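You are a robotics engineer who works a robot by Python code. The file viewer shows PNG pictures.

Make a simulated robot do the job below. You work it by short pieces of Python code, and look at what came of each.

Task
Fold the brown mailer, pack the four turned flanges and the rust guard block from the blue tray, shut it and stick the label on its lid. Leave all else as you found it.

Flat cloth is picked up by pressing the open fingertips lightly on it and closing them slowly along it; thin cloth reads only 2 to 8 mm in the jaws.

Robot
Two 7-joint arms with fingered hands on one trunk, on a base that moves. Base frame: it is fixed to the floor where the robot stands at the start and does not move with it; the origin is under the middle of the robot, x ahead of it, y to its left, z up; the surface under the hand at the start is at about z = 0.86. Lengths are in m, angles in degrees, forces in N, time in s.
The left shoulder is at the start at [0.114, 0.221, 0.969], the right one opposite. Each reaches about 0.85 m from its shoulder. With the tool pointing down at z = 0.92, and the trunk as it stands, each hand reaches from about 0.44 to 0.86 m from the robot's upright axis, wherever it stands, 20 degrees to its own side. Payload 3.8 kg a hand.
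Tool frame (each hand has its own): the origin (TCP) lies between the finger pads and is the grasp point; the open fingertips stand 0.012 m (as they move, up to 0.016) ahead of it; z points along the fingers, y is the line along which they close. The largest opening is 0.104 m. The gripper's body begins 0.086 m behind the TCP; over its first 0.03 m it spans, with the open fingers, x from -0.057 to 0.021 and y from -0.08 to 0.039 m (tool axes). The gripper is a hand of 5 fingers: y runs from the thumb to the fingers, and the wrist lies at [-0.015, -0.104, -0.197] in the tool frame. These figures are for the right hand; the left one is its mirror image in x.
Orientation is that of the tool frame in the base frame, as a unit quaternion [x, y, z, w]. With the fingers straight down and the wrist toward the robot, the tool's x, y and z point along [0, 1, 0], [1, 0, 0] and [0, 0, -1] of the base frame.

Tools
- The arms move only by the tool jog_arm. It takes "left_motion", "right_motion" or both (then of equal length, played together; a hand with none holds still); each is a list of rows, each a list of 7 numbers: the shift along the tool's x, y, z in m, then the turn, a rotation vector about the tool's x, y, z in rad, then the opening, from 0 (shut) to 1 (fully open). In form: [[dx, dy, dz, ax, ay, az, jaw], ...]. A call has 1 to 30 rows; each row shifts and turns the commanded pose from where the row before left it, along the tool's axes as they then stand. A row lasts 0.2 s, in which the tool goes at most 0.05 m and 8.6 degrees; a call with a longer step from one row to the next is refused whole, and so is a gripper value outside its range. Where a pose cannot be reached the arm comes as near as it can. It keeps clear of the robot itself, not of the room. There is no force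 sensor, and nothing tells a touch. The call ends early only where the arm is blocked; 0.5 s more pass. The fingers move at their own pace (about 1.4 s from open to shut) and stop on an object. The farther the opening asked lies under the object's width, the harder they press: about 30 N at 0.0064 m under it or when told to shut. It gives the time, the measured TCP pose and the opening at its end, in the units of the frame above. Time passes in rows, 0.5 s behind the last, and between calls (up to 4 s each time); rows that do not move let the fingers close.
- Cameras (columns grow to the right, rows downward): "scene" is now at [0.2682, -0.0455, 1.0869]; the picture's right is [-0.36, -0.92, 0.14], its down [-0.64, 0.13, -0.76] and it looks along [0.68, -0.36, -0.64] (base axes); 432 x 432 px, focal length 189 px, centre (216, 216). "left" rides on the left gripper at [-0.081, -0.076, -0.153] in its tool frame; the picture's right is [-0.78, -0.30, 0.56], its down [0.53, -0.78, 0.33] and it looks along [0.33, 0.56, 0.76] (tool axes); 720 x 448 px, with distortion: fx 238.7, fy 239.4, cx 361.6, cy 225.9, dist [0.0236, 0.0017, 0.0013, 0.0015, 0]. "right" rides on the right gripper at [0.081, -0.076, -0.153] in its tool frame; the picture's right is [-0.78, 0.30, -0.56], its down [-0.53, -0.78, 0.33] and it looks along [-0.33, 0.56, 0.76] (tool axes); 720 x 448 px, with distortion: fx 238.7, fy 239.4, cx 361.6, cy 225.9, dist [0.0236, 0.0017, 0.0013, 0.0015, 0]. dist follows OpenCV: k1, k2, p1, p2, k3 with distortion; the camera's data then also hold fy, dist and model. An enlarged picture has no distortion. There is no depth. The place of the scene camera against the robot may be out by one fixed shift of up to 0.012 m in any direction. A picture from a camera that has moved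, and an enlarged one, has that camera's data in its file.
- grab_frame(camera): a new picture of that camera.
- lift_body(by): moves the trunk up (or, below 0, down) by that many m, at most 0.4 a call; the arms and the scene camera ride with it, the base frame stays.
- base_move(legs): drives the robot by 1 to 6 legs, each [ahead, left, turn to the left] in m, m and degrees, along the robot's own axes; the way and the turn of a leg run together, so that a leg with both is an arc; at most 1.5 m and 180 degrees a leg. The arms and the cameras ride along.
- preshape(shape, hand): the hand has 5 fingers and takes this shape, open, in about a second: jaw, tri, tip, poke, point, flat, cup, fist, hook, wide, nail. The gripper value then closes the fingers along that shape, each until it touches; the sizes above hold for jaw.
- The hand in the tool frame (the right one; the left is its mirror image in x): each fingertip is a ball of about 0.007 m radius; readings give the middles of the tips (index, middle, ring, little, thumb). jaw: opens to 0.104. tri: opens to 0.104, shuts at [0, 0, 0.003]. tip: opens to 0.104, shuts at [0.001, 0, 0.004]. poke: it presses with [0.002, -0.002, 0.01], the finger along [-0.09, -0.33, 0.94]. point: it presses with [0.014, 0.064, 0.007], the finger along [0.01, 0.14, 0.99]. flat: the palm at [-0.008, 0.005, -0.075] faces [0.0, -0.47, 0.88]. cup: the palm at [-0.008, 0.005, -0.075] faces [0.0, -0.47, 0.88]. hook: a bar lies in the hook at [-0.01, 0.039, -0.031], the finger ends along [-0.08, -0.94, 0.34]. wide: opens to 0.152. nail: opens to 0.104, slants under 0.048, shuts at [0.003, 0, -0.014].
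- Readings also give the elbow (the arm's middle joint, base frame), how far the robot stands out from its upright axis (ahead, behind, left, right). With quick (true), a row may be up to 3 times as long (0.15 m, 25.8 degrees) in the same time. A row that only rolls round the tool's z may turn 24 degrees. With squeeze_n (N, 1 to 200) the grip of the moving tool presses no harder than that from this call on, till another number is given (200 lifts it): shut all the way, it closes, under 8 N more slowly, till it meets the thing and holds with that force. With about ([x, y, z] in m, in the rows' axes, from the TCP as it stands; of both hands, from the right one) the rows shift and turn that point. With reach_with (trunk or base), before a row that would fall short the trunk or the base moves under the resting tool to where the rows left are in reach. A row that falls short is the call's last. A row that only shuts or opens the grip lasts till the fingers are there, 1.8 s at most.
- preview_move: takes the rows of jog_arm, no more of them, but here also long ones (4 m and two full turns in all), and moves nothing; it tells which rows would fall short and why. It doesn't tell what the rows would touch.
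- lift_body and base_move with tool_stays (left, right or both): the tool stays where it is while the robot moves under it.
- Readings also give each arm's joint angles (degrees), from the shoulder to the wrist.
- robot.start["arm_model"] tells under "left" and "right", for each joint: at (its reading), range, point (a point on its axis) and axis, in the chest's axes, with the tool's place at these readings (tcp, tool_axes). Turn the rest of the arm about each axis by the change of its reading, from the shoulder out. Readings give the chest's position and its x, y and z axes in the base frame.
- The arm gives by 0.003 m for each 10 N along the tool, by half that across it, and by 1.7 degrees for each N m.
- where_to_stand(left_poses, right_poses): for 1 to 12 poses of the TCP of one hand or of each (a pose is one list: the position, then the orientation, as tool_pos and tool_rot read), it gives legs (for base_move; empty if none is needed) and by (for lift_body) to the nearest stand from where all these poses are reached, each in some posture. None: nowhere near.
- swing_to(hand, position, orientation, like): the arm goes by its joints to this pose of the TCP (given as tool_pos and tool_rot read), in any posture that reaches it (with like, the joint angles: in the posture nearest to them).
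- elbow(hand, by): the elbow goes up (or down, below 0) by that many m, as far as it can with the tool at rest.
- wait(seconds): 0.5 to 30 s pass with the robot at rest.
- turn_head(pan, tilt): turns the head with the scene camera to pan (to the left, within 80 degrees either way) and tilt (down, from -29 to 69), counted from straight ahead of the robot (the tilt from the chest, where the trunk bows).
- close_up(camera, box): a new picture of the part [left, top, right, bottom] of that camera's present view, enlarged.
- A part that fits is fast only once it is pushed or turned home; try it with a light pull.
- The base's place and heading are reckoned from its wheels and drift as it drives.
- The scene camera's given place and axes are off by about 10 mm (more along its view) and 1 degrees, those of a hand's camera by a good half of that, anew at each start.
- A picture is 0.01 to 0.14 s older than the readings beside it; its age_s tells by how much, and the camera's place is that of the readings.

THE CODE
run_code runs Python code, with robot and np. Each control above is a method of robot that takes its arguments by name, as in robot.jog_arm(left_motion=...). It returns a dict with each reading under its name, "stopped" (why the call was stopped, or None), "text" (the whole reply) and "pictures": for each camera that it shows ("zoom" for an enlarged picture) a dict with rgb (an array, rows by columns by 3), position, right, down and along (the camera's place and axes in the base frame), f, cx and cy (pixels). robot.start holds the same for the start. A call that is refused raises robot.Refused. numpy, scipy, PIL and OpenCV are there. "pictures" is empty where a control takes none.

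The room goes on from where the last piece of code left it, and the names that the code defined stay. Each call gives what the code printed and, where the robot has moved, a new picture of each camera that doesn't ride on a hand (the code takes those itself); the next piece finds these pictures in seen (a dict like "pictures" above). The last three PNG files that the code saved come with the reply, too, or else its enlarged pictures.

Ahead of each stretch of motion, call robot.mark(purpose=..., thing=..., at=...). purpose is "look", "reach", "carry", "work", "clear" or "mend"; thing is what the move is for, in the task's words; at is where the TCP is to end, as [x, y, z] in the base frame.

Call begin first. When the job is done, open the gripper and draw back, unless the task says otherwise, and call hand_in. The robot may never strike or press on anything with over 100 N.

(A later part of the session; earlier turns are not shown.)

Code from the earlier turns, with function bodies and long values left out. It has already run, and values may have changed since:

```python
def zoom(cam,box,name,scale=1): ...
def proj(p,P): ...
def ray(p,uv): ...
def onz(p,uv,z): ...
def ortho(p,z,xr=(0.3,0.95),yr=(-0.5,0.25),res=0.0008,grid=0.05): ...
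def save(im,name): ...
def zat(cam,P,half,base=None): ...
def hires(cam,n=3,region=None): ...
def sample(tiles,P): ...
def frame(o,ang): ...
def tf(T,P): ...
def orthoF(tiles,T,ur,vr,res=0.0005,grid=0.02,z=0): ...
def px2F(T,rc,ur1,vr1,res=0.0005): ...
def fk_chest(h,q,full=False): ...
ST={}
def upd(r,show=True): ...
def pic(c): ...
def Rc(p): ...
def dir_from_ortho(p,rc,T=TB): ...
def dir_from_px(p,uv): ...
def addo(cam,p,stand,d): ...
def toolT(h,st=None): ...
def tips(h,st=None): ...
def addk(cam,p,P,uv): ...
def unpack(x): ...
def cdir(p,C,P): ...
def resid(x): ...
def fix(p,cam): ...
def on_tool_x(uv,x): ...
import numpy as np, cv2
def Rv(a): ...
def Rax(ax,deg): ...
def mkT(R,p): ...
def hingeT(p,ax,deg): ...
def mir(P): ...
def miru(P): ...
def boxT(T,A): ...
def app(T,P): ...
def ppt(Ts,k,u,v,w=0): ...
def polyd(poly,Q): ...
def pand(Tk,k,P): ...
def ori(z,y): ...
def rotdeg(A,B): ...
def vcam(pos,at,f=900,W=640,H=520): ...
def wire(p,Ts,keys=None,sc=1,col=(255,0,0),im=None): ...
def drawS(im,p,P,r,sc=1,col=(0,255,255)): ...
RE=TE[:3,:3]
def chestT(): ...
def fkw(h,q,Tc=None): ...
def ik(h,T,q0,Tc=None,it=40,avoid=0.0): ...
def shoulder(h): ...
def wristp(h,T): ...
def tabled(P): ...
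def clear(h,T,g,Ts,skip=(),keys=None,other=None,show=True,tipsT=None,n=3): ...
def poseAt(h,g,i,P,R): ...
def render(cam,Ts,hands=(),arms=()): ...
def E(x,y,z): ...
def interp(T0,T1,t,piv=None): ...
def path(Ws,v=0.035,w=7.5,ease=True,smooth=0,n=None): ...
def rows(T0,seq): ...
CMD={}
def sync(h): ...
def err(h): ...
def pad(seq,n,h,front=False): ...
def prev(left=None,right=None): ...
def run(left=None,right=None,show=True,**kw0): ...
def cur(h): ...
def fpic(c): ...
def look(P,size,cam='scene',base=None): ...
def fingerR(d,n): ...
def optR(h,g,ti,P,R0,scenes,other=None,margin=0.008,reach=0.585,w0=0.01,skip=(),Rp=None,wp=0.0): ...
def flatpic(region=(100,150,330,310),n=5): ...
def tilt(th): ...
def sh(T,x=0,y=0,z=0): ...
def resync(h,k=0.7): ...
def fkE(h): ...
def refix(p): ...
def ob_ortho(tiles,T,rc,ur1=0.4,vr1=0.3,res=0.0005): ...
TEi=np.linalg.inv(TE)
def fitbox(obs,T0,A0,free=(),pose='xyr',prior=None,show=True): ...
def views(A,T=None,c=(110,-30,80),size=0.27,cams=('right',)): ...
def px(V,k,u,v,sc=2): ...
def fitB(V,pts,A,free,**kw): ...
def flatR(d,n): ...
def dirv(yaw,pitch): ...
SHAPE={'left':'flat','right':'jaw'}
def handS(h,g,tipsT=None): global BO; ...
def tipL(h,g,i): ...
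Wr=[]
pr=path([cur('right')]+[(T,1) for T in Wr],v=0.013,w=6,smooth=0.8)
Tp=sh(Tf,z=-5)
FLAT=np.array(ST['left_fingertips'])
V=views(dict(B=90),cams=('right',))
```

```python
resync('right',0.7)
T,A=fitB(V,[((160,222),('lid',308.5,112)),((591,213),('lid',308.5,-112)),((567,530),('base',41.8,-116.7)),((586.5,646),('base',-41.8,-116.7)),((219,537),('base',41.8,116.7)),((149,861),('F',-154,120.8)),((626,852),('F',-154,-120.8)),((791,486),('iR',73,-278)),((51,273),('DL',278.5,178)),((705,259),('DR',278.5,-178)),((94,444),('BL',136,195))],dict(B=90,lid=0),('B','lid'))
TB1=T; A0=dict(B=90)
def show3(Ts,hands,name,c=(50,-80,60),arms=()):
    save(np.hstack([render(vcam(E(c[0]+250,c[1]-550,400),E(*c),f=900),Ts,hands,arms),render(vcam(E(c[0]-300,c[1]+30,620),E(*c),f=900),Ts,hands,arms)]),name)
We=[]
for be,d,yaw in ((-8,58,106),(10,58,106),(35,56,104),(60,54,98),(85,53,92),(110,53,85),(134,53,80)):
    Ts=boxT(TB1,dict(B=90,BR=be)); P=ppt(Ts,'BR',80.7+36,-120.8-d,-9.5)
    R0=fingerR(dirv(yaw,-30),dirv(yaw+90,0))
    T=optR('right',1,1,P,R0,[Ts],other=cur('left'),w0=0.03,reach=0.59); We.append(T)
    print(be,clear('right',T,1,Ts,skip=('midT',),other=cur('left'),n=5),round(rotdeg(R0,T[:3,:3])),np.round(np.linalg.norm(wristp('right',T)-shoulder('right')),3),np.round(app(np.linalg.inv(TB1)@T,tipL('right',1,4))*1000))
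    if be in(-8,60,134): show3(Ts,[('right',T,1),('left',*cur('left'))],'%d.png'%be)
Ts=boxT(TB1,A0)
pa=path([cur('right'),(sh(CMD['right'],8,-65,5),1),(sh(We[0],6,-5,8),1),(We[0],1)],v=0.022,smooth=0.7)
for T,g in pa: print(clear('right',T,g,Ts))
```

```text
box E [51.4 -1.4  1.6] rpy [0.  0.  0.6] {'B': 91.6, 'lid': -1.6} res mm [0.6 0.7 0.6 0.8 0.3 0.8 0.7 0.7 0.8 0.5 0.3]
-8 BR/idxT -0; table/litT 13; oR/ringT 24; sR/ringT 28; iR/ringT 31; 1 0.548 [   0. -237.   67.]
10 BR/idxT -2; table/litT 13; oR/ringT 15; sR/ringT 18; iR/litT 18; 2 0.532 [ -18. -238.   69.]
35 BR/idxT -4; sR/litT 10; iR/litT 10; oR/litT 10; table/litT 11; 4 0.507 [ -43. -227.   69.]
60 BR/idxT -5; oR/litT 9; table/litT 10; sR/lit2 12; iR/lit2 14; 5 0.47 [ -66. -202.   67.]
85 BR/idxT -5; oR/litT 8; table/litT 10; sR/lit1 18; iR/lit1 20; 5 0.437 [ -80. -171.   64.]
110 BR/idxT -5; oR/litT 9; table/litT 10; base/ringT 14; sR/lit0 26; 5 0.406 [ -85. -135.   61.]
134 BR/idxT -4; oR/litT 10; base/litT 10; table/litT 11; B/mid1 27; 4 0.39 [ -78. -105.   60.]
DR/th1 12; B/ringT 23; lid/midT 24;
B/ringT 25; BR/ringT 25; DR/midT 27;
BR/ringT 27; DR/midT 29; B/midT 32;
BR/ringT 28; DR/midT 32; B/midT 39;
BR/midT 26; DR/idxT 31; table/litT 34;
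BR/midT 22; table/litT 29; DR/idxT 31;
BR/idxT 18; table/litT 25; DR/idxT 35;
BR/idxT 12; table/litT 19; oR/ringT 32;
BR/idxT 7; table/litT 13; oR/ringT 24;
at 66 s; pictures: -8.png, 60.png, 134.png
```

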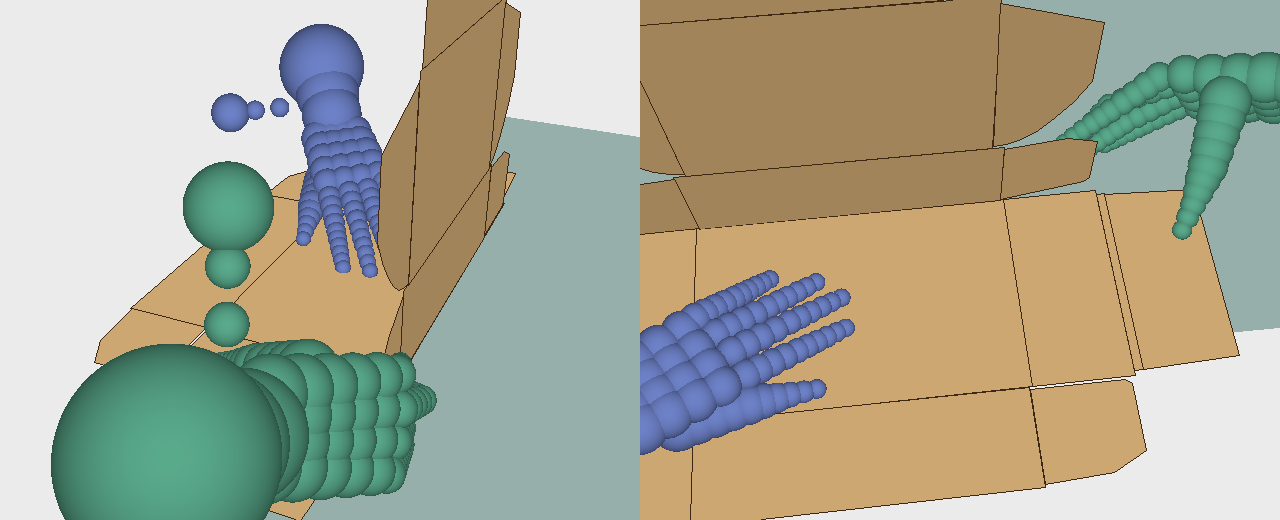

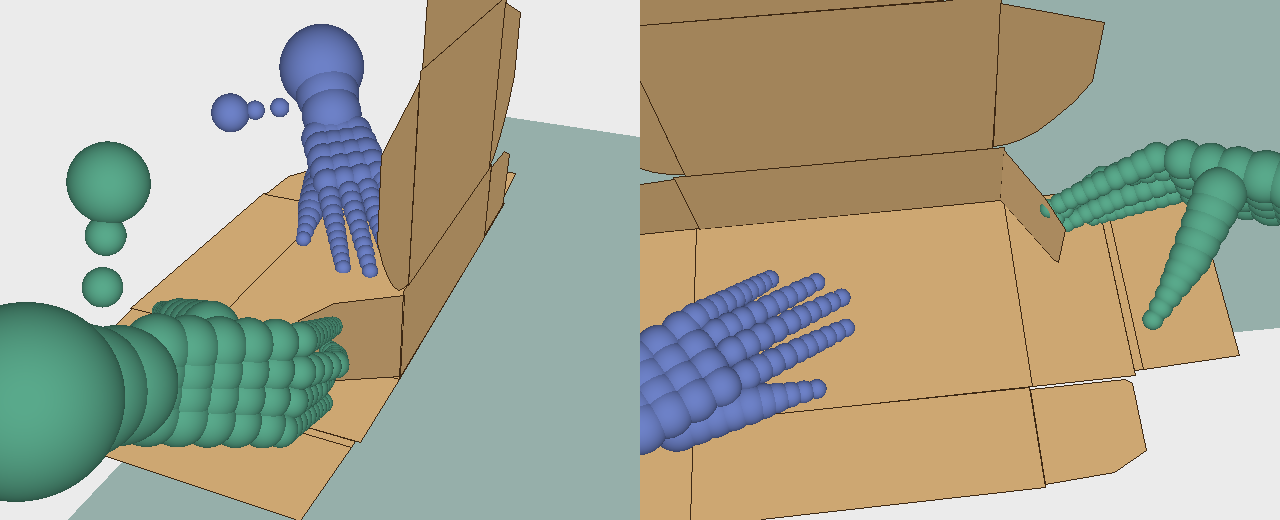

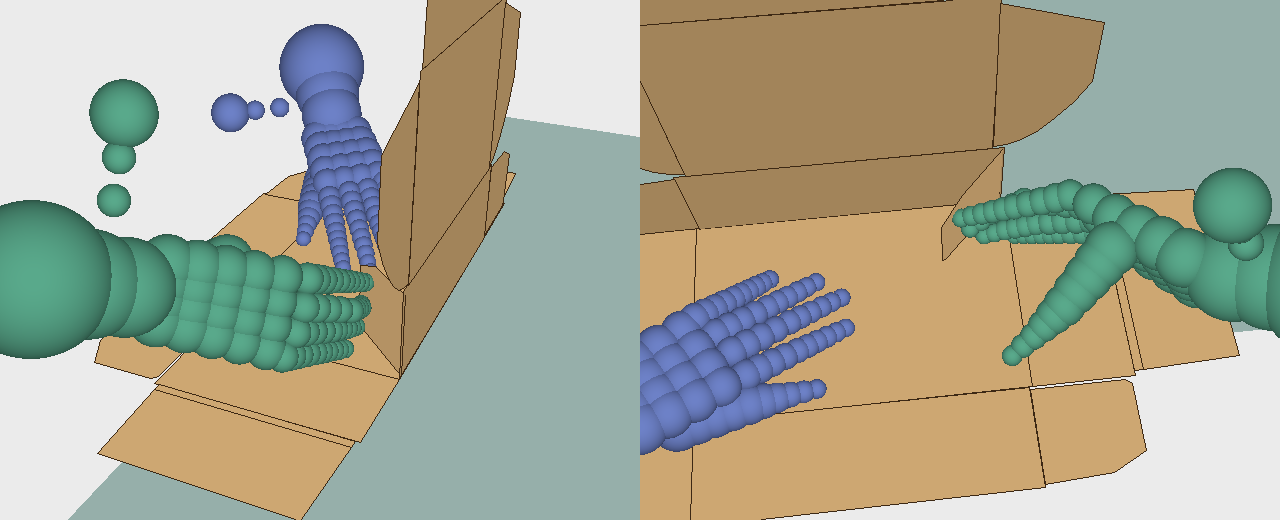

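```python
We=[]
for be,d,yaw in ((-8,57,104),(10,57,104),(35,56,104),(60,55,98),(85,54,92),(110,54,85),(131,54,80)):
    Ts=boxT(TB1,dict(B=91,BR=be)); P=ppt(Ts,'BR',80.7+50,-120.8-d,-9.5)
    R0=fingerR(dirv(yaw,-24),dirv(yaw+90,8))
    T=optR('right',1,0,P,R0,[Ts],other=cur('left'),w0=0.03,reach=0.59); We.append(T)
    print(be,clear('right',T,1,Ts,skip=('idxT',),other=cur('left'),n=4))
pa=path([cur('right'),(sh(CMD['right'],6,-60,3),1),(sh(We[0],4,-4,5),1),(We[0],1)],v=0.025,smooth=0.7)
pe=path([(T,1) for T in We],v=0.013,smooth=0.7)
r=prev(right=pa+pe)
robot.mark(purpose='reach',thing='back right ear of the mailer',at=list(We[0][:3,3]))
run(right=pa,show=False)
robot.mark(purpose='work',thing='back right ear of the mailer',at=list(We[-1][:3,3]))
run(right=pe)
V=views(dict(B=91,lid=-1,BR=131),c=(70,-70,40),size=0.17,cams=('right','left'))
```

```text
-8 BR/midT -1; table/litT 8; oR/ringT 19; sR/ringT 23;
10 BR/midT 1; table/litT 8; iR/litT 10; oR/ringT 12;
35 BR/midT 4; iR/litT 6; sR/litT 7; table/litT 8;
60 BR/midT 6; oR/litT 6; sR/litT 6; table/litT 7;
85 oR/litT 6; BR/midT 7; table/litT 7; sR/lit2 14;
110 oR/litT 6; table/litT 7; BR/midT 8; base/ringT 12;
131 oR/litT 6; BR/idx2 7; table/litT 7; base/litT 8;
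every row is in reach
right fingertips at the last pose, as now bent (base frame): [[0.471, -0.214, 0.91], [0.467, -0.218, 0.894], [0.461, -0.227, 0.88], [0.454, -0.249, 0.874], [0.357, -0.196, 0.935]]
left off(E mm) [ 0.7 -0.8  1.7] rot(E deg) [-0.6 -0.1 -0.3] grip 0.0 [59.2, 68.2, -99.7, 120.4, 7.4, -10.1, 44.9]
right off(E mm) [-2.8 -0.8 -1.3] rot(E deg) [-0.5  0.  -0. ] grip 0.1009 [31.3, 68.8, -58.0, 115.9, 111.3, -18.8, 30.9]
at 72 s; pictures: scene, a.png, b.png, c.png
```

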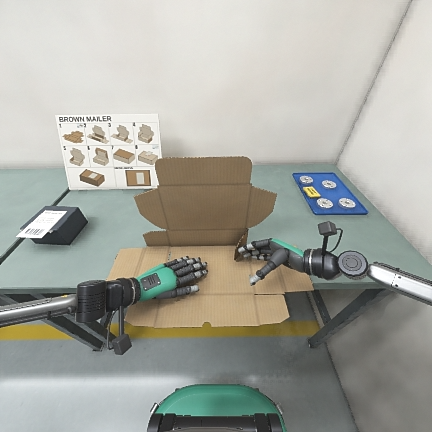

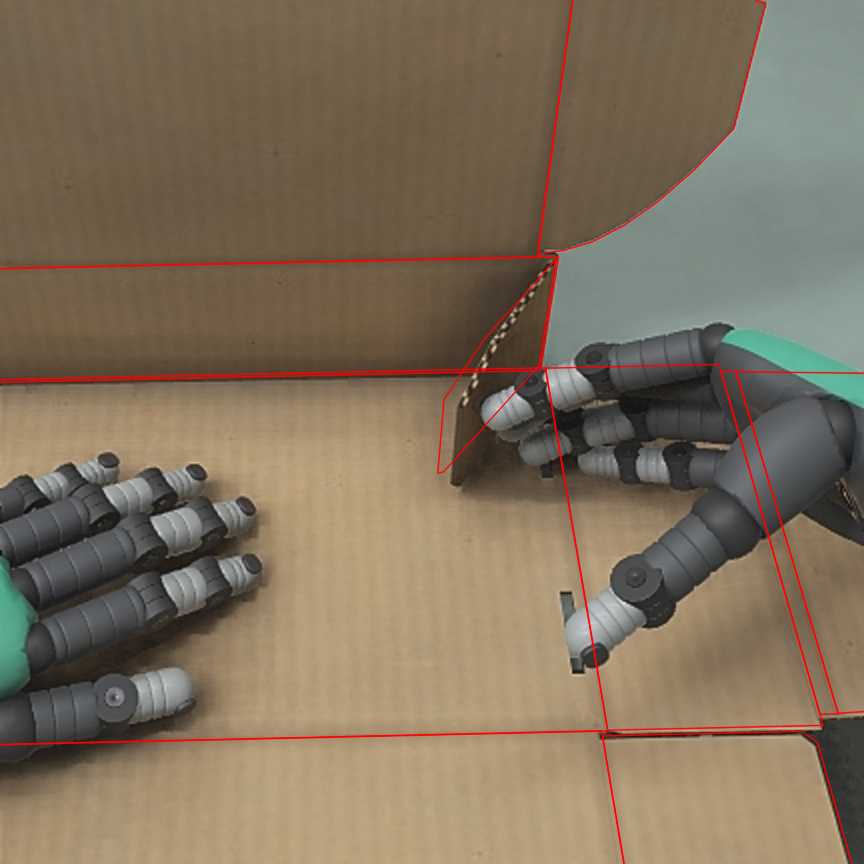

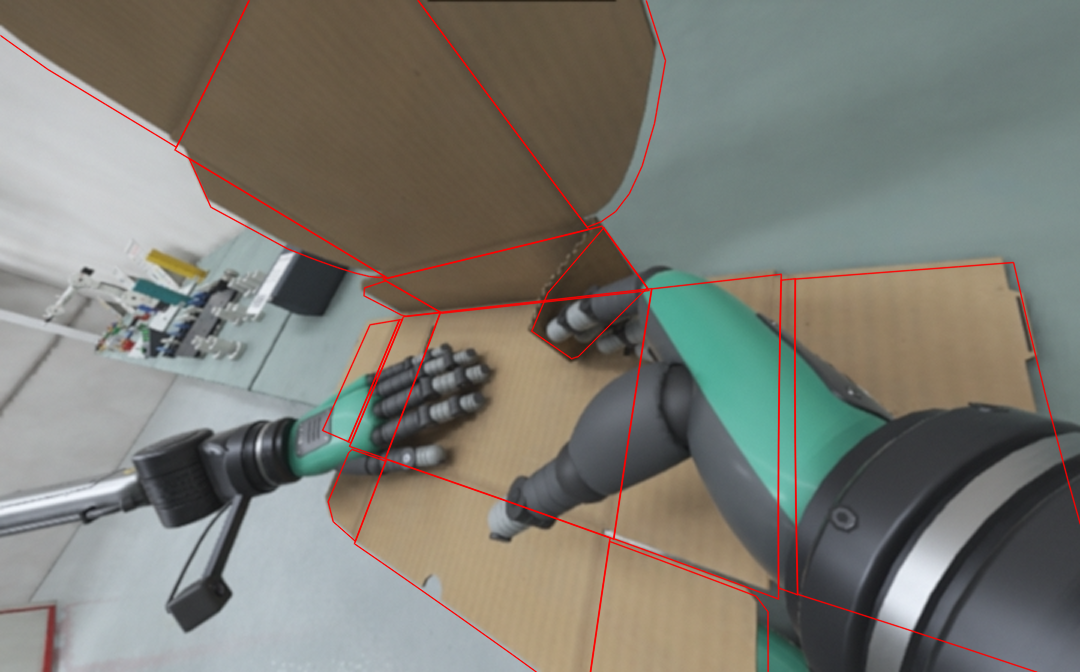

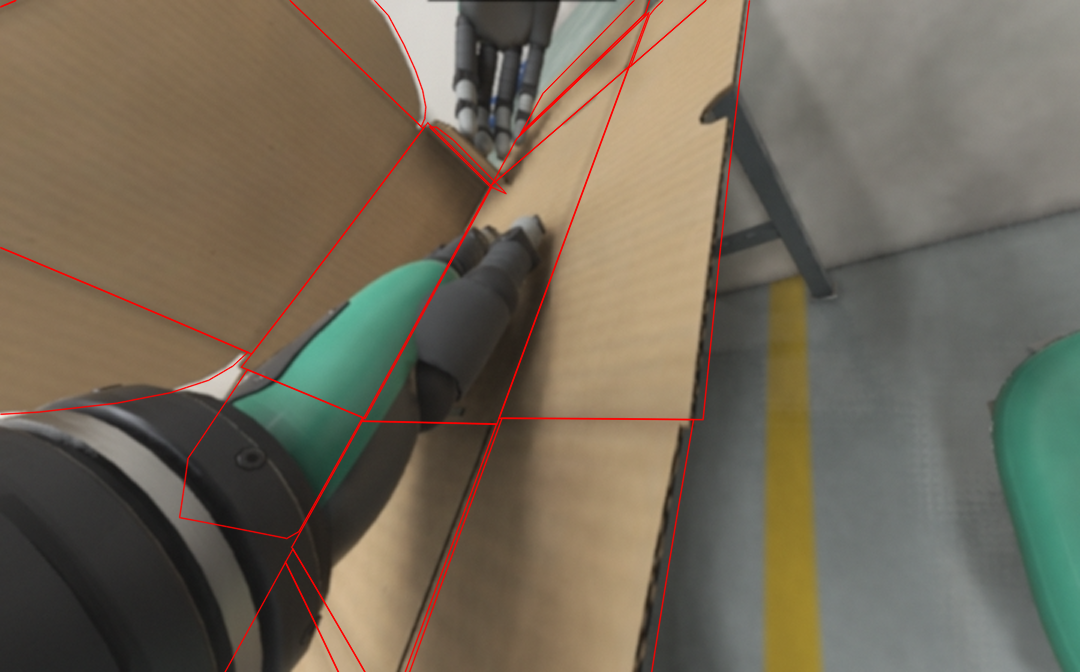

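```python
Tx=sh(CMD['right'],3.2,3.8,0)
Tout=sh(We[4],-25,-45,12)
robot.mark(purpose='work',thing='back right ear of the mailer',at=list(Tx[:3,3]))
run(right=[(Tx,1),(Tx,1)],show=False)
robot.mark(purpose='clear',thing='back right ear of the mailer',at=list(Tout[:3,3]))
run(right=path([cur('right'),(sh(We[5],-3,-3,2),1),(sh(We[4],-5,-8,4),1),(Tout,1)],v=0.022,smooth=0.7))
V=views(dict(B=91,lid=-1,BR=85),c=(70,-70,40),size=0.17,cams=('right',))
```

```text
left off(E mm) [ 0.8 -0.7  0.2] rot(E deg) [-0.4 -0.2 -0. ] grip 0.0 [59.1, 68.1, -99.7, 120.3, 7.3, -10.1, 44.9]
right off(E mm) [-1.8 -0.4 -0.4] rot(E deg) [-0.4 -0.2 -0.1] grip 0.1041 [20.0, 77.6, -42.8, 107.0, 142.3, -42.9, -3.6]
at 75 s; pictures: scene, a.png, b.png
```

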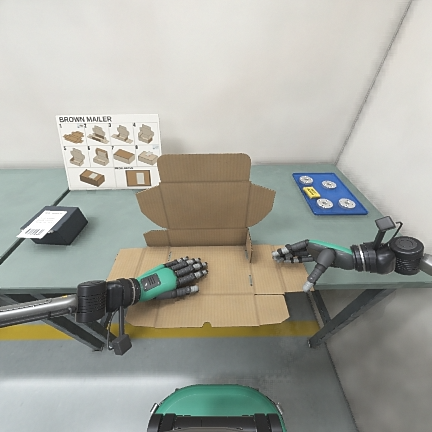

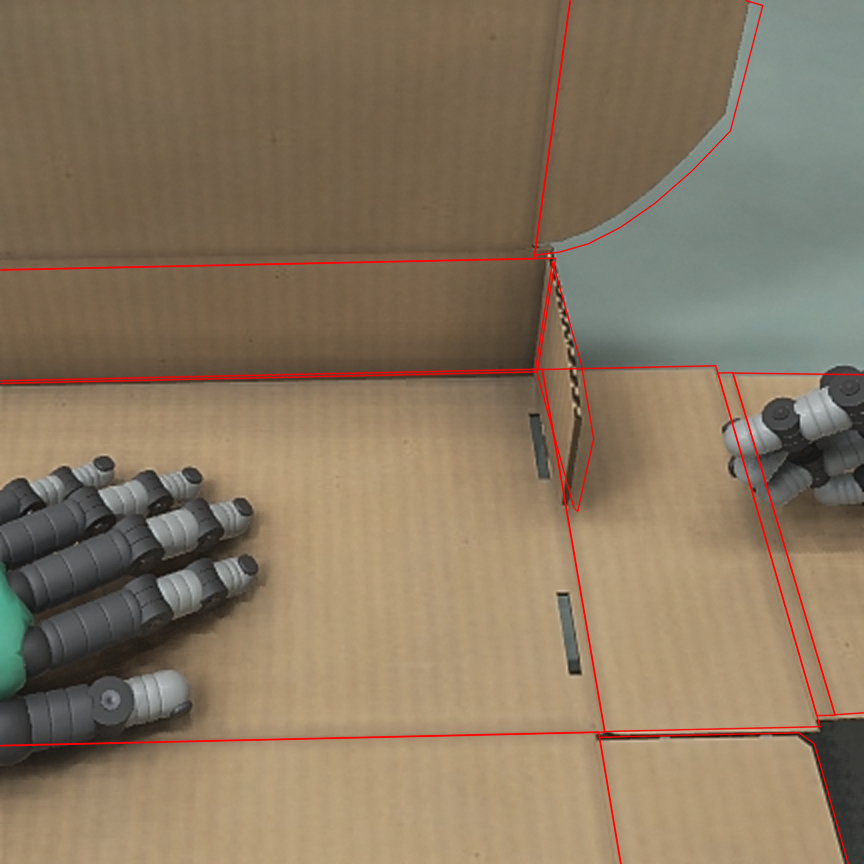

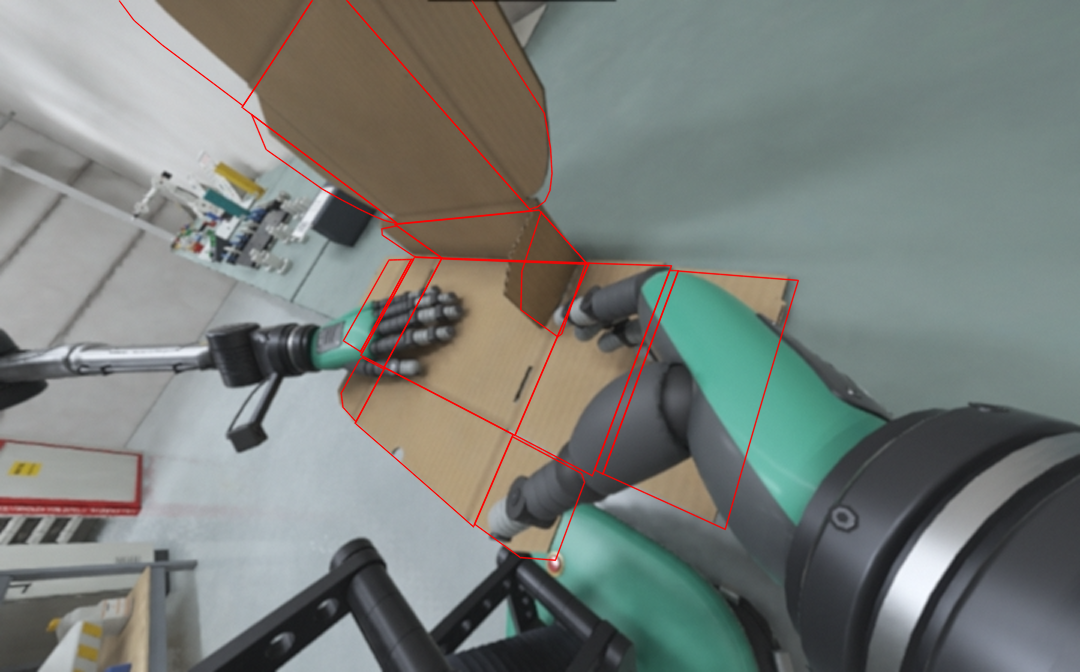

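```python
T,A=fitB(V,[((551,246),('B',155,-120.8)),((727,113),('DR',221.5,-178)),((539,446),('base',41.8,-116.7)),((569,633),('base',-41.8,-116.7)),((577,416),('BR',136,-195)),((564,502),('BR',83,-192)),((717,366),('oR',80.5,-199)),((818,727),('oR',-80.5,-199))],dict(B=87,lid=0,BR=90),('B','lid','BR'))
resync('right',0.6)
A1=dict(B=87,BR=90)
# left upright hold
SHAPE['left']='jaw'
gL=0.8
Rh=RE@Rax([0,1,0],4)@ori([0,0,-1],[0,-1,0])
Th=mkT(Rh,ppt(boxT(TB1,A1),'base',-3,62,13))
print(np.round(app(np.linalg.inv(TB1)@Th,[tipL('left',gL,i) for i in range(5)])*1000))
Wf=[]
for phi,d,yaw,pit,roll in ((-14,57,62,6,55),(10,57,62,4,55),(35,57,64,0,50),(60,57,66,-4,45),(85,57,68,-10,40),(110,57,70,-16,35),(125,57,72,-20,30),(139,57,74,-24,25)):
    Ts=boxT(TB1,dict(A1,F=phi)); P=ppt(Ts,'F',-80.7-d,-88,-9.5)
    R0=fingerR(dirv(yaw,pit),dirv(yaw+90,roll))
    T=optR('right',1,0,P,R0,[Ts],other=(Th,gL),w0=0.03,reach=0.59); Wf.append(T)
    print(phi,clear('right',T,1,Ts,skip=('idxT',),other=(Th,gL),n=4),round(rotdeg(R0,T[:3,:3])),np.round(app(TEi,wristp('right',T))*1000),np.round(app(TEi@T,tipL('right',1,4))*1000),'|',clear('left',Th,gL,Ts,keys=['B','lid','DL','BL','F','FL'],skip=('idxT','thT','midT','ringT','mid2','ring2','idx2','th2')))
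    if phi in(-14,85,139): show3(Ts,[('right',T,1),('left',Th,gL)],'%d.png'%phi,c=(-30,-50,50))
Ts=boxT(TB1,A1)
T1=sh(interp(CMD['right'],Wf[0],0.6),-75,-10,35); T2=sh(Wf[0],-42,-15,0)
pa=path([cur('right'),(T1,1),(T2,1),(Wf[0],1)],v=0.03,smooth=0.7)
for T,g in pa: print(clear('right',T,g,Ts),np.round(app(TEi,wristp('right',T))*1000))
pf=path([(T,1) for T in Wf],v=0.013,smooth=0.7)
r=prev(right=pa+pf)
```

```text
box E [50.8 -1.2  1.6] rpy [0.  0.  0.5] {'B': 85.2, 'lid': 2.0, 'BR': 89.2} res mm [0.8 1.2 0.6 0.5 0.4 0.7 0.7 0.8]
[[-10.  14.  10.]
 [  7.  13.   8.]
 [ 24.  12.  11.]
 [ 40.  14.  28.]
 [ -3. 111.  11.]]
-14 F/idx2 1; FR/idx1 3; base/idx2 53; oR/idx2 59; 7 [-252. -285.  -23.] [-170. -114.   53.] | DL/wrist 19; table/litT 22; lid/palm 25;
10 F/idx2 2; FR/idx1 5; base/idx2 53; oR/idx2 59; 1 [-260. -279.   37.] [-169. -102.   85.] | DL/wrist 19; table/litT 22; lid/palm 25;
35 F/idx2 2; FR/idx1 7; base/idx2 53; oR/idx2 59; 0 [-249. -280.   76.] [-166.  -96.  107.] | DL/wrist 19; table/litT 22; lid/palm 25;
60 F/idx2 3; FR/idx1 10; base/mid2 47; oR/mid1 50; 0 [-229. -281.  106.] [-154.  -91.  122.] | DL/wrist 19; table/litT 22; lid/palm 25;
85 F/idx2 3; FR/idx1 11; base/ringT 38; oR/mid1 40; 0 [-201. -279.  135.] [-135.  -85.  128.] | DL/wrist 19; table/litT 22; lid/palm 25;
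110 F/mid2 4; FR/mid1 6; base/litT 21; oR/litT 24; 0 [-170. -276.  152.] [-114.  -81.  123.] | DL/wrist 19; table/litT 22; lid/palm 25;
125 F/mid2 0; FR/mid1 3; base/litT 11; oR/litT 12; 4 [-157. -263.  167.] [-102.  -73.  114.] | DL/wrist 19; F/th0 20; table/litT 22;
139 F/ringT -3; FR/litT 2; base/litT 10; oR/litT 10; 13 [-124. -249.  199.] [-85. -68. 112.] | F/idx1 8; FL/th1 15; DL/wrist 19;
iR/litT 15; table/litT 17; sR/litT 17; [ -40. -406.  150.]
sR/litT 10; iR/litT 10; oR/litT 10; [ -73. -402.  134.]
oR/litT 5; FR/litT 6; sR/lit2 6; [-108. -395.  119.]
FR/litT 1; oR/litT 22; sR/lit2 29; [-145. -387.  103.]
FR/litT -3; F/ringT 26; oR/mid1 41; [-182. -377.   89.]
FR/ringT 11; F/ringT 16; oR/mid1 63; [-217. -365.   73.]
FR/mid1 9; F/mid2 15; oR/idxT 75; [-241. -351.   51.]
F/idxT 9; FR/idxT 10; base/idxT 76; [-259. -336.   24.]
F/idxT 9; FR/idxT 13; base/idxT 81; [-277. -318.   -0.]
F/idxT 17; FR/idx2 23; base/idxT 83; [-286. -301.  -19.]
F/idxT 14; FR/idx1 20; base/idxT 63; [-266. -290.  -23.]
F/idxT 14; FR/idx1 20; base/idxT 50; [-252. -285.  -23.]
every row is in reach
right fingertips at the last pose, as now bent (base frame): [[0.399, -0.189, 0.906], [0.388, -0.19, 0.893], [0.375, -0.195, 0.882], [0.359, -0.213, 0.879], [0.314, -0.142, 0.974]]
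at 75 s; pictures: scene, -14.png, 85.png, 139.png
```

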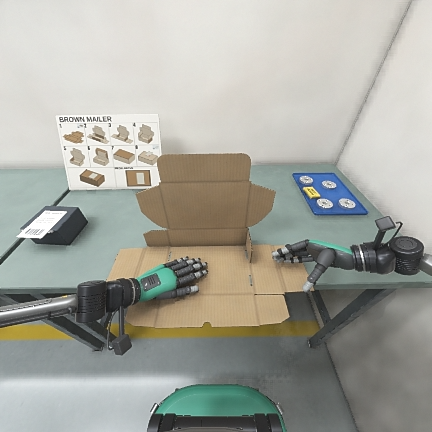

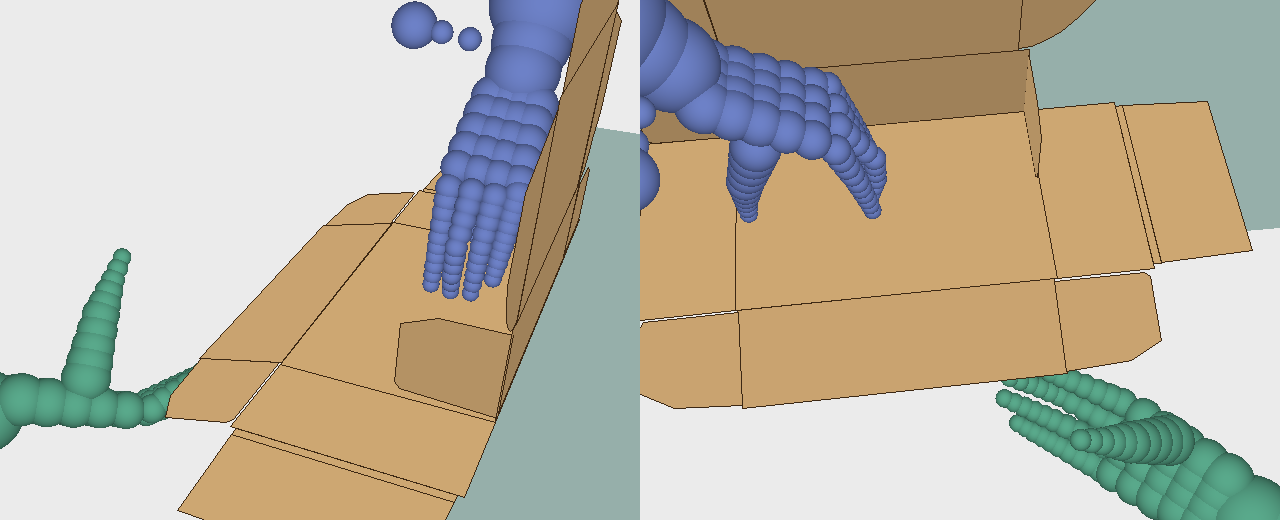

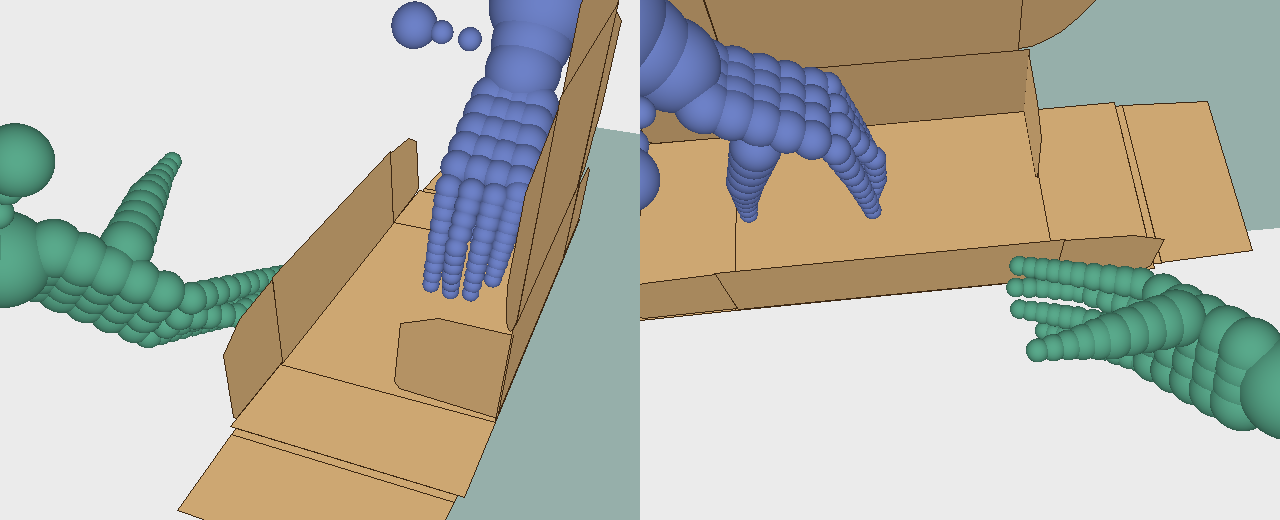

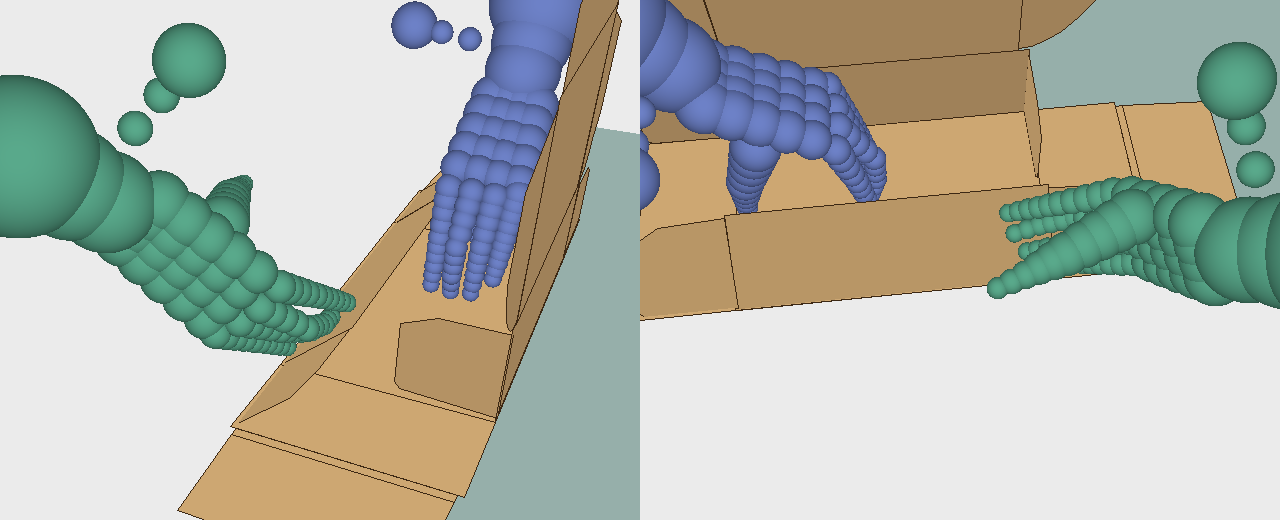

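```python
Wf=[]
for phi,d,yaw,pit,roll in ((-14,57,62,6,55),(10,57,62,4,55),(35,57,63,0,55),(60,57,64,-4,55),(85,57,65,-10,55),(110,57,66,-18,55),(125,57,66,-24,55),(141,57,66,-32,55)):
    Ts=boxT(TB1,dict(A1,F=phi)); P=ppt(Ts,'F',-80.7-d,-84,-9.5)
    R0=fingerR(dirv(yaw,pit),dirv(yaw+90,roll))
    T=optR('right',1,0,P,R0,[Ts],other=(Th,gL),w0=0.03,reach=0.59); Wf.append(T)
print(clear('right',T,1,Ts,skip=('idxT',),other=(Th,gL),n=4),clear('left',Th,gL,Ts,keys=['F','FL'],skip=('idxT','thT','midT','ringT','mid2','ring2','idx2','th2')))
Ts=boxT(TB1,A1)
T1=sh(interp(CMD['right'],Wf[0],0.6),-105,-15,50); T2=sh(Wf[0],-48,-15,0)
pa=path([cur('right'),(T1,1),(T2,1),(Wf[0],1)],v=0.035,smooth=0.7)
print([clear('right',T,g,Ts,n=1) for T,g in pa])
pf=path([(T,1) for T in Wf],v=0.013,smooth=0.7)
SHAPE['left']='flat'
Tup=sh(Th,z=22)
pl=path([cur('left'),(sh(CMD['left'],0,0,28),1),(Tup,1)],v=0.03,smooth=0.7,n=len(pa))
print([clear('left',T,g,Ts,n=1) for T,g in pl]); print(np.abs(np.array(rows(CMD['left'],pl))).max(0))
r=prev(pl,pa)
```

```text
F/midT 2; FR/mid1 12; base/ringT 16; table/ringT 22; F/idx1 6; FL/th1 14; table/litT 22;
['iR/litT 16;', 'sR/litT 14;', 'FR/litT 12;', 'FR/litT 10;', 'FR/litT 15;', 'FR/mid1 37;', 'FR/mid1 36;', 'F/idxT 28;', 'F/idxT 20;', 'F/idxT 21;', 'F/idxT 14;', 'F/idxT 14;']
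['base/idxT 3;', 'base/idxT 16;', 'base/idxT 23;', 'base/idxT 28;', 'base/midT 30;', 'base/midT 33;', 'B/litT 33;', 'B/litT 30;', 'B/litT 28;', 'B/litT 26;', 'B/litT 24;', 'B/litT 24;']
[0.0047 0.0061 0.0124 0.0321 0.0268 0.058  1.    ]
every row is in reach
left fingertips at the last pose, as now bent (base frame): [[0.443, -0.145, 0.921], [0.461, -0.16, 0.916], [0.485, -0.157, 0.917], [0.513, -0.14, 0.925], [0.428, -0.098, 0.946]]
right fingertips at the last pose, as now bent (base frame): [[0.312, -0.162, 0.839], [0.305, -0.15, 0.83], [0.294, -0.142, 0.818], [0.277, -0.147, 0.802], [0.221, -0.16, 0.915]]
at 75 s; pictures: scene
```

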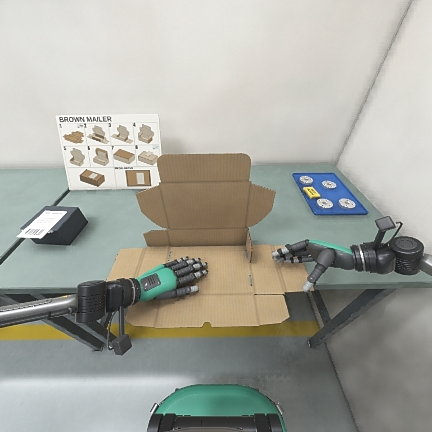

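```python
robot.mark(purpose='reach',thing='front wall of the mailer',at=list(Wf[0][:3,3]))
run(pl,pa); resync('left'); resync('right',0.5)
upd(robot.preshape(shape='jaw',hand='left'),False); SHAPE['left']='jaw'
Thp=sh(Th,z=-4)
robot.mark(purpose='reach',thing='base of the mailer',at=list(Thp[:3,3]))
run(path([cur('left'),(sh(Th,z=6),gL),(Thp,gL)],v=0.008)); print(np.round(app(TEi,tips('left'))*1000,1))
V=views(A1,c=(0,-30,40),size=0.22,cams=('right',))
```

```text
left off(E mm) [ 0.4 -0.2  0.3] rot(E deg) [ 0.4 -0.  -0.2] grip 0.0 [55.4, 45.1, -62.4, 100.4, 92.1, -68.4, -45.2]
right off(E mm) [-1.2 -1.9  1.1] rot(E deg) [0.1 0.2 0.3] grip 0.1041 [-41.4, 29.9, -10.2, 112.5, 140.6, -41.0, 11.3]
left off(E mm) [ 0.8 -0.8  2.7] rot(E deg) [-0.6 -0.5 -0. ] grip 0.0838 [52.9, 44.5, -62.6, 98.3, 91.6, -65.9, -48.2]
right off(E mm) [-1.5 -0.4  1.4] rot(E deg) [-0.   0.1  0.1] grip 0.1041 [-41.6, 30.0, -10.2, 112.8, 140.6, -40.8, 11.3]
[[ 42.5  16.1  10.7]
 [ 58.9  11.4  10.1]
 [ 76.1  11.   12. ]
 [ 91.3  10.6  26.2]
 [ 48.3 108.9   9.2]]
at 82 s; pictures: scene, a.png, b.png
```

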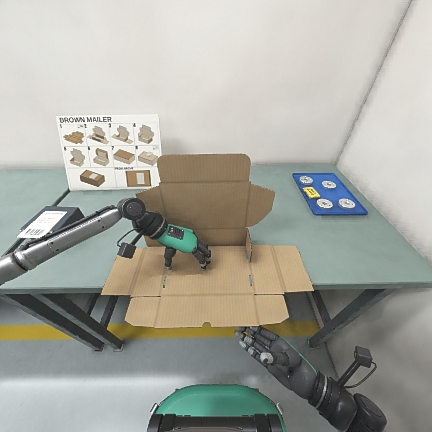

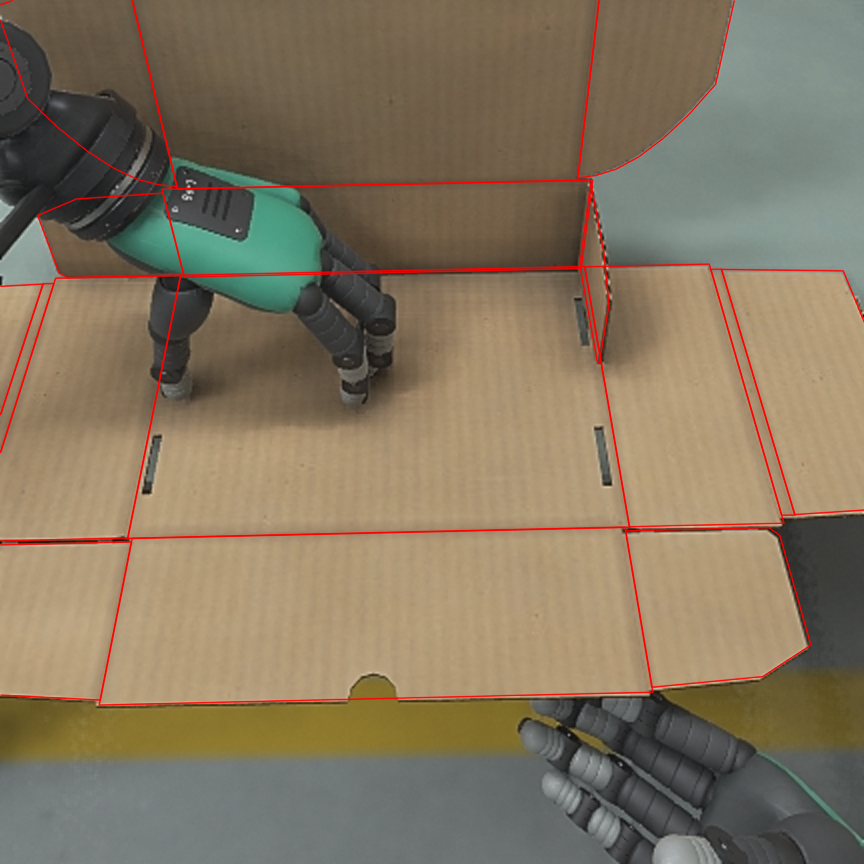

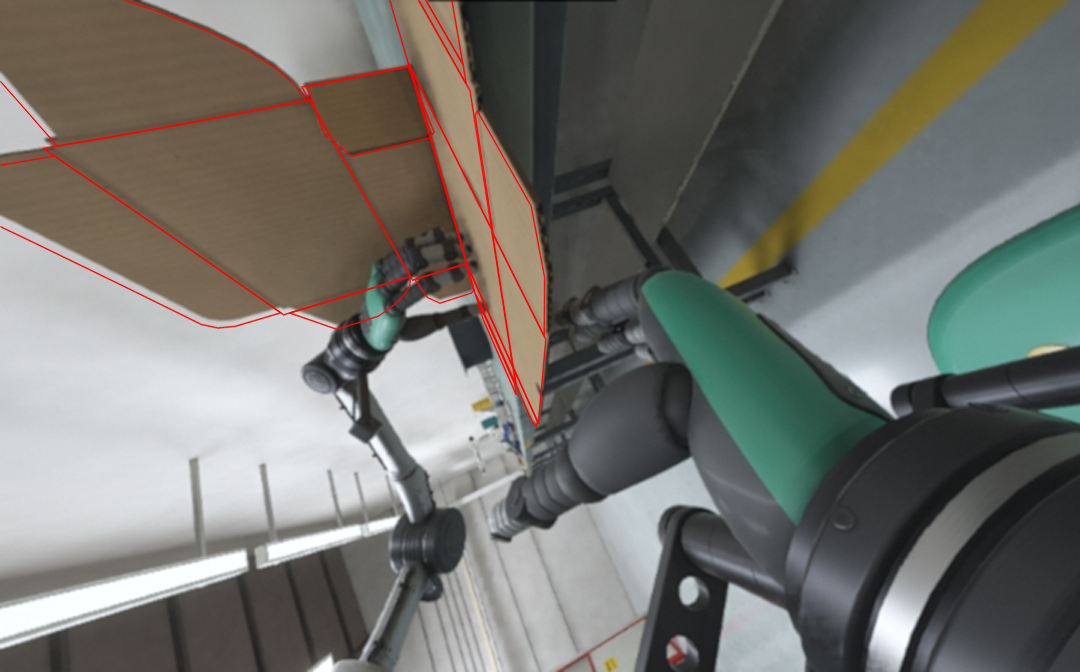

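```python
robot.mark(purpose='work',thing='front wall of the mailer',at=list(Wf[-1][:3,3]))
run([(sh(Thp,z=-1.5),gL)],pf); print(np.round(app(TEi,tips('left'))*1000,1))
V=views(dict(A1,F=138),c=(0,-30,40),size=0.22,cams=('right','left'))
```

```text
left off(E mm) [ 2.9 -3.1  5.3] rot(E deg) [-1.5 -0.6  0.2] grip 0.0844 [52.7, 44.5, -62.4, 98.3, 91.9, -65.4, -48.4]
right off(E mm) [-0.3  0.2  1.9] rot(E deg) [ 0.1  0.  -0.3] grip 0.1008 [-9.5, 40.1, -15.4, 141.4, 42.6, -64.1, 121.5]
[[ 44.7   8.6  11.8]
 [ 61.5   7.2  11.5]
 [ 78.4   8.9  13.9]
 [ 93.7  10.1  27.2]
 [ 51.1 107.3  10.3]]
at 86 s; pictures: scene, a.png, b.png, c.png
```

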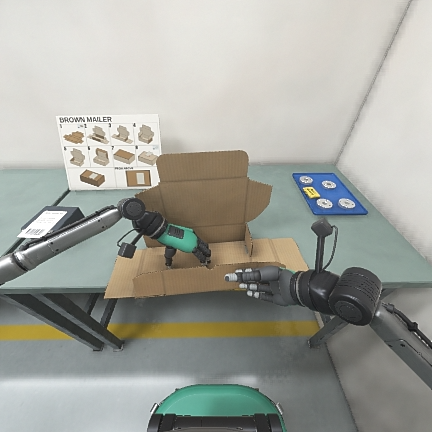

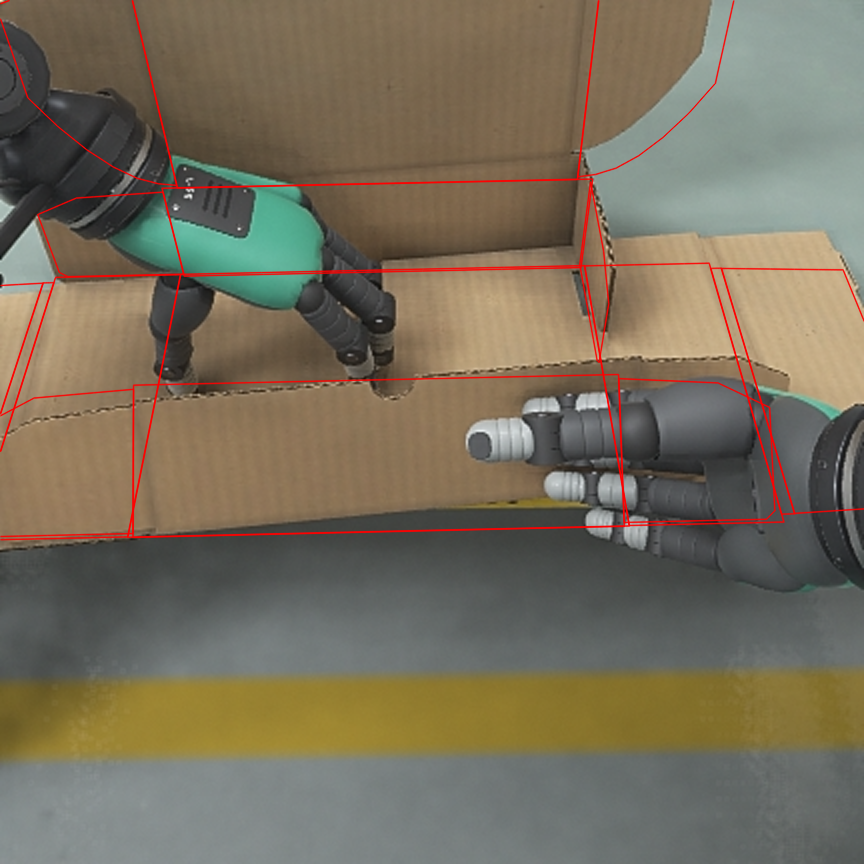

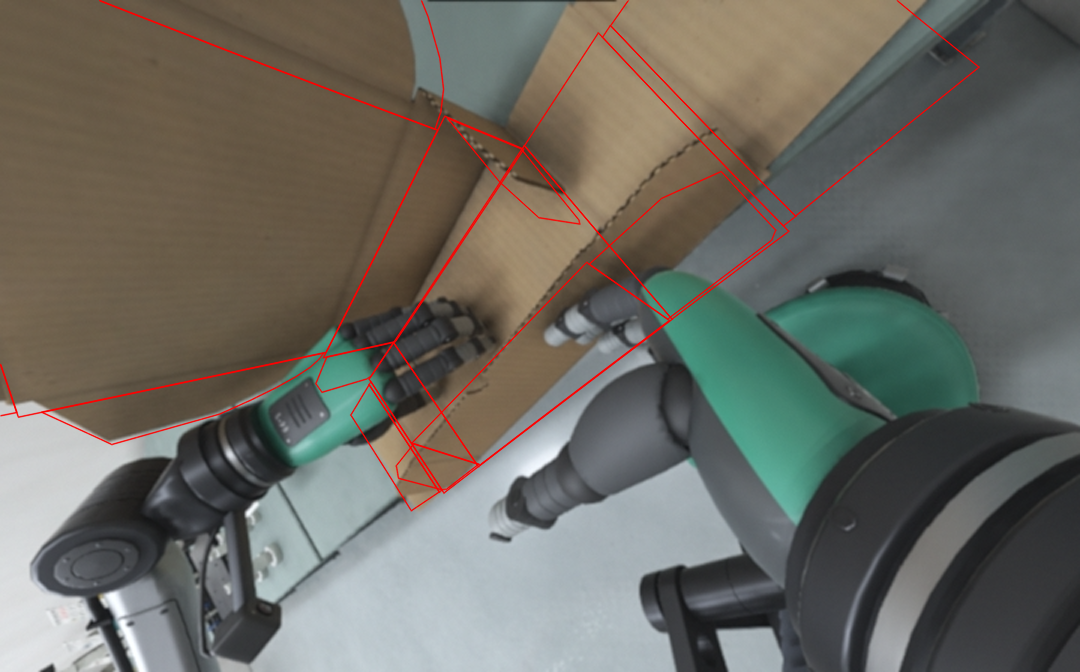

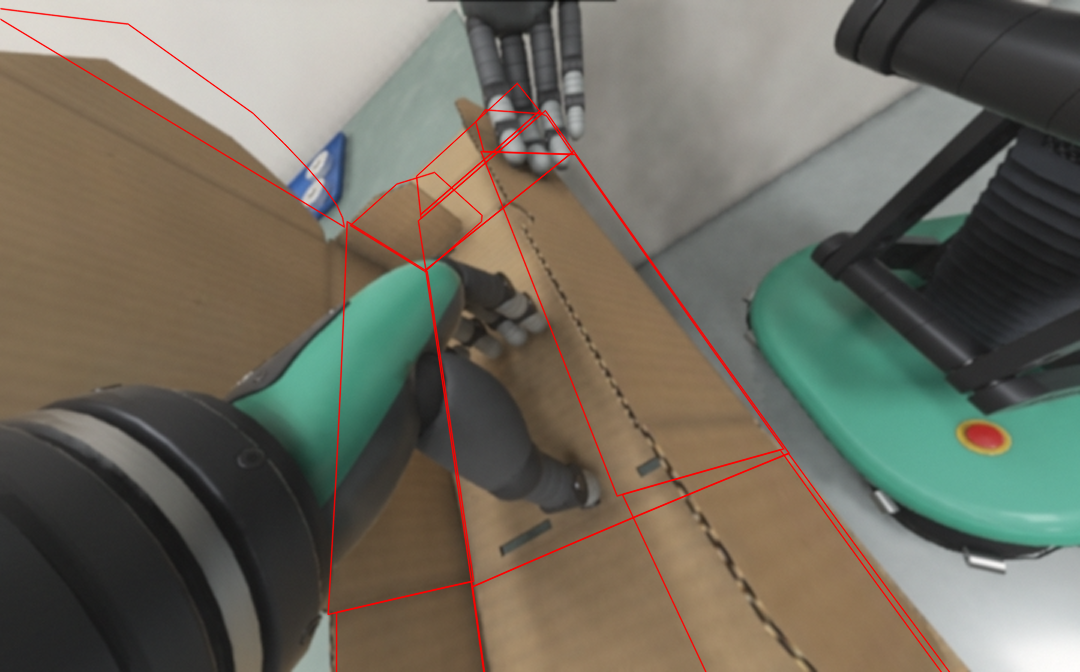

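```python
def fitV(V,pts,T,A,free,**kw):
    return fitbox([(*px(V,k,a,b,2 if k.startswith('s') else 1.5),*c) for k,(a,b),c in pts],T,A,free,**kw)
T,A=fitV(V,[('scene',(583,152),('B',155,-120.8)),('scene',(701,54),('DR',221.5,-178)),('scene',(580,293),('base',41.8,-116.7)),('scene',(697,233),('oR',80.5,-199)),('scene',(827,232),('iR',73,-278)),('scene',(612,270),('BR',136,-195)),('scene',(640,357),('F',-154,-120.8)),('scene',(133,401),('F',-154,120.8)),('scene',(394,380),('F',-154,0)),('scene',(790,373),('FR',-136,-195)),
 ('left',(526,538),('base',41.8,116.7)),('right',(718,128),('FR',-136,-195)),('right',(768,177),('oR',-80.5,-199))],TB1,dict(B=87,lid=0,BR=90,F=130),('B','BR','F'),pose='xyr')
T2,A2=T,A
Ts=boxT(T,A); save(wire(V['scene'],Ts,sc=2),'a.png'); save(wire(V['left'],Ts,sc=1.5),'b.png')
print(np.round(app(np.linalg.inv(Ts['F']),tips('right'))*1000,1))
```

```text
box E [61.8 -6.8  1.6] rpy [0.  0.  5.1] {'B': 86.5, 'lid': 0.0, 'BR': 89.4, 'F': 117.7} res mm [1.1 1.  1.2 1.6 2.4 0.5 0.6 2.3 1.  1.9 1.  2.1 2.8]
[[-135.8  -66.1  -11.3]
 [-115.4  -71.8  -10.8]
 [-101.2  -74.4  -20.2]
 [ -91.   -89.6  -35.3]
 [-182.2  -31.4  -97.8]]
at 86 s; pictures: a.png, b.png
```

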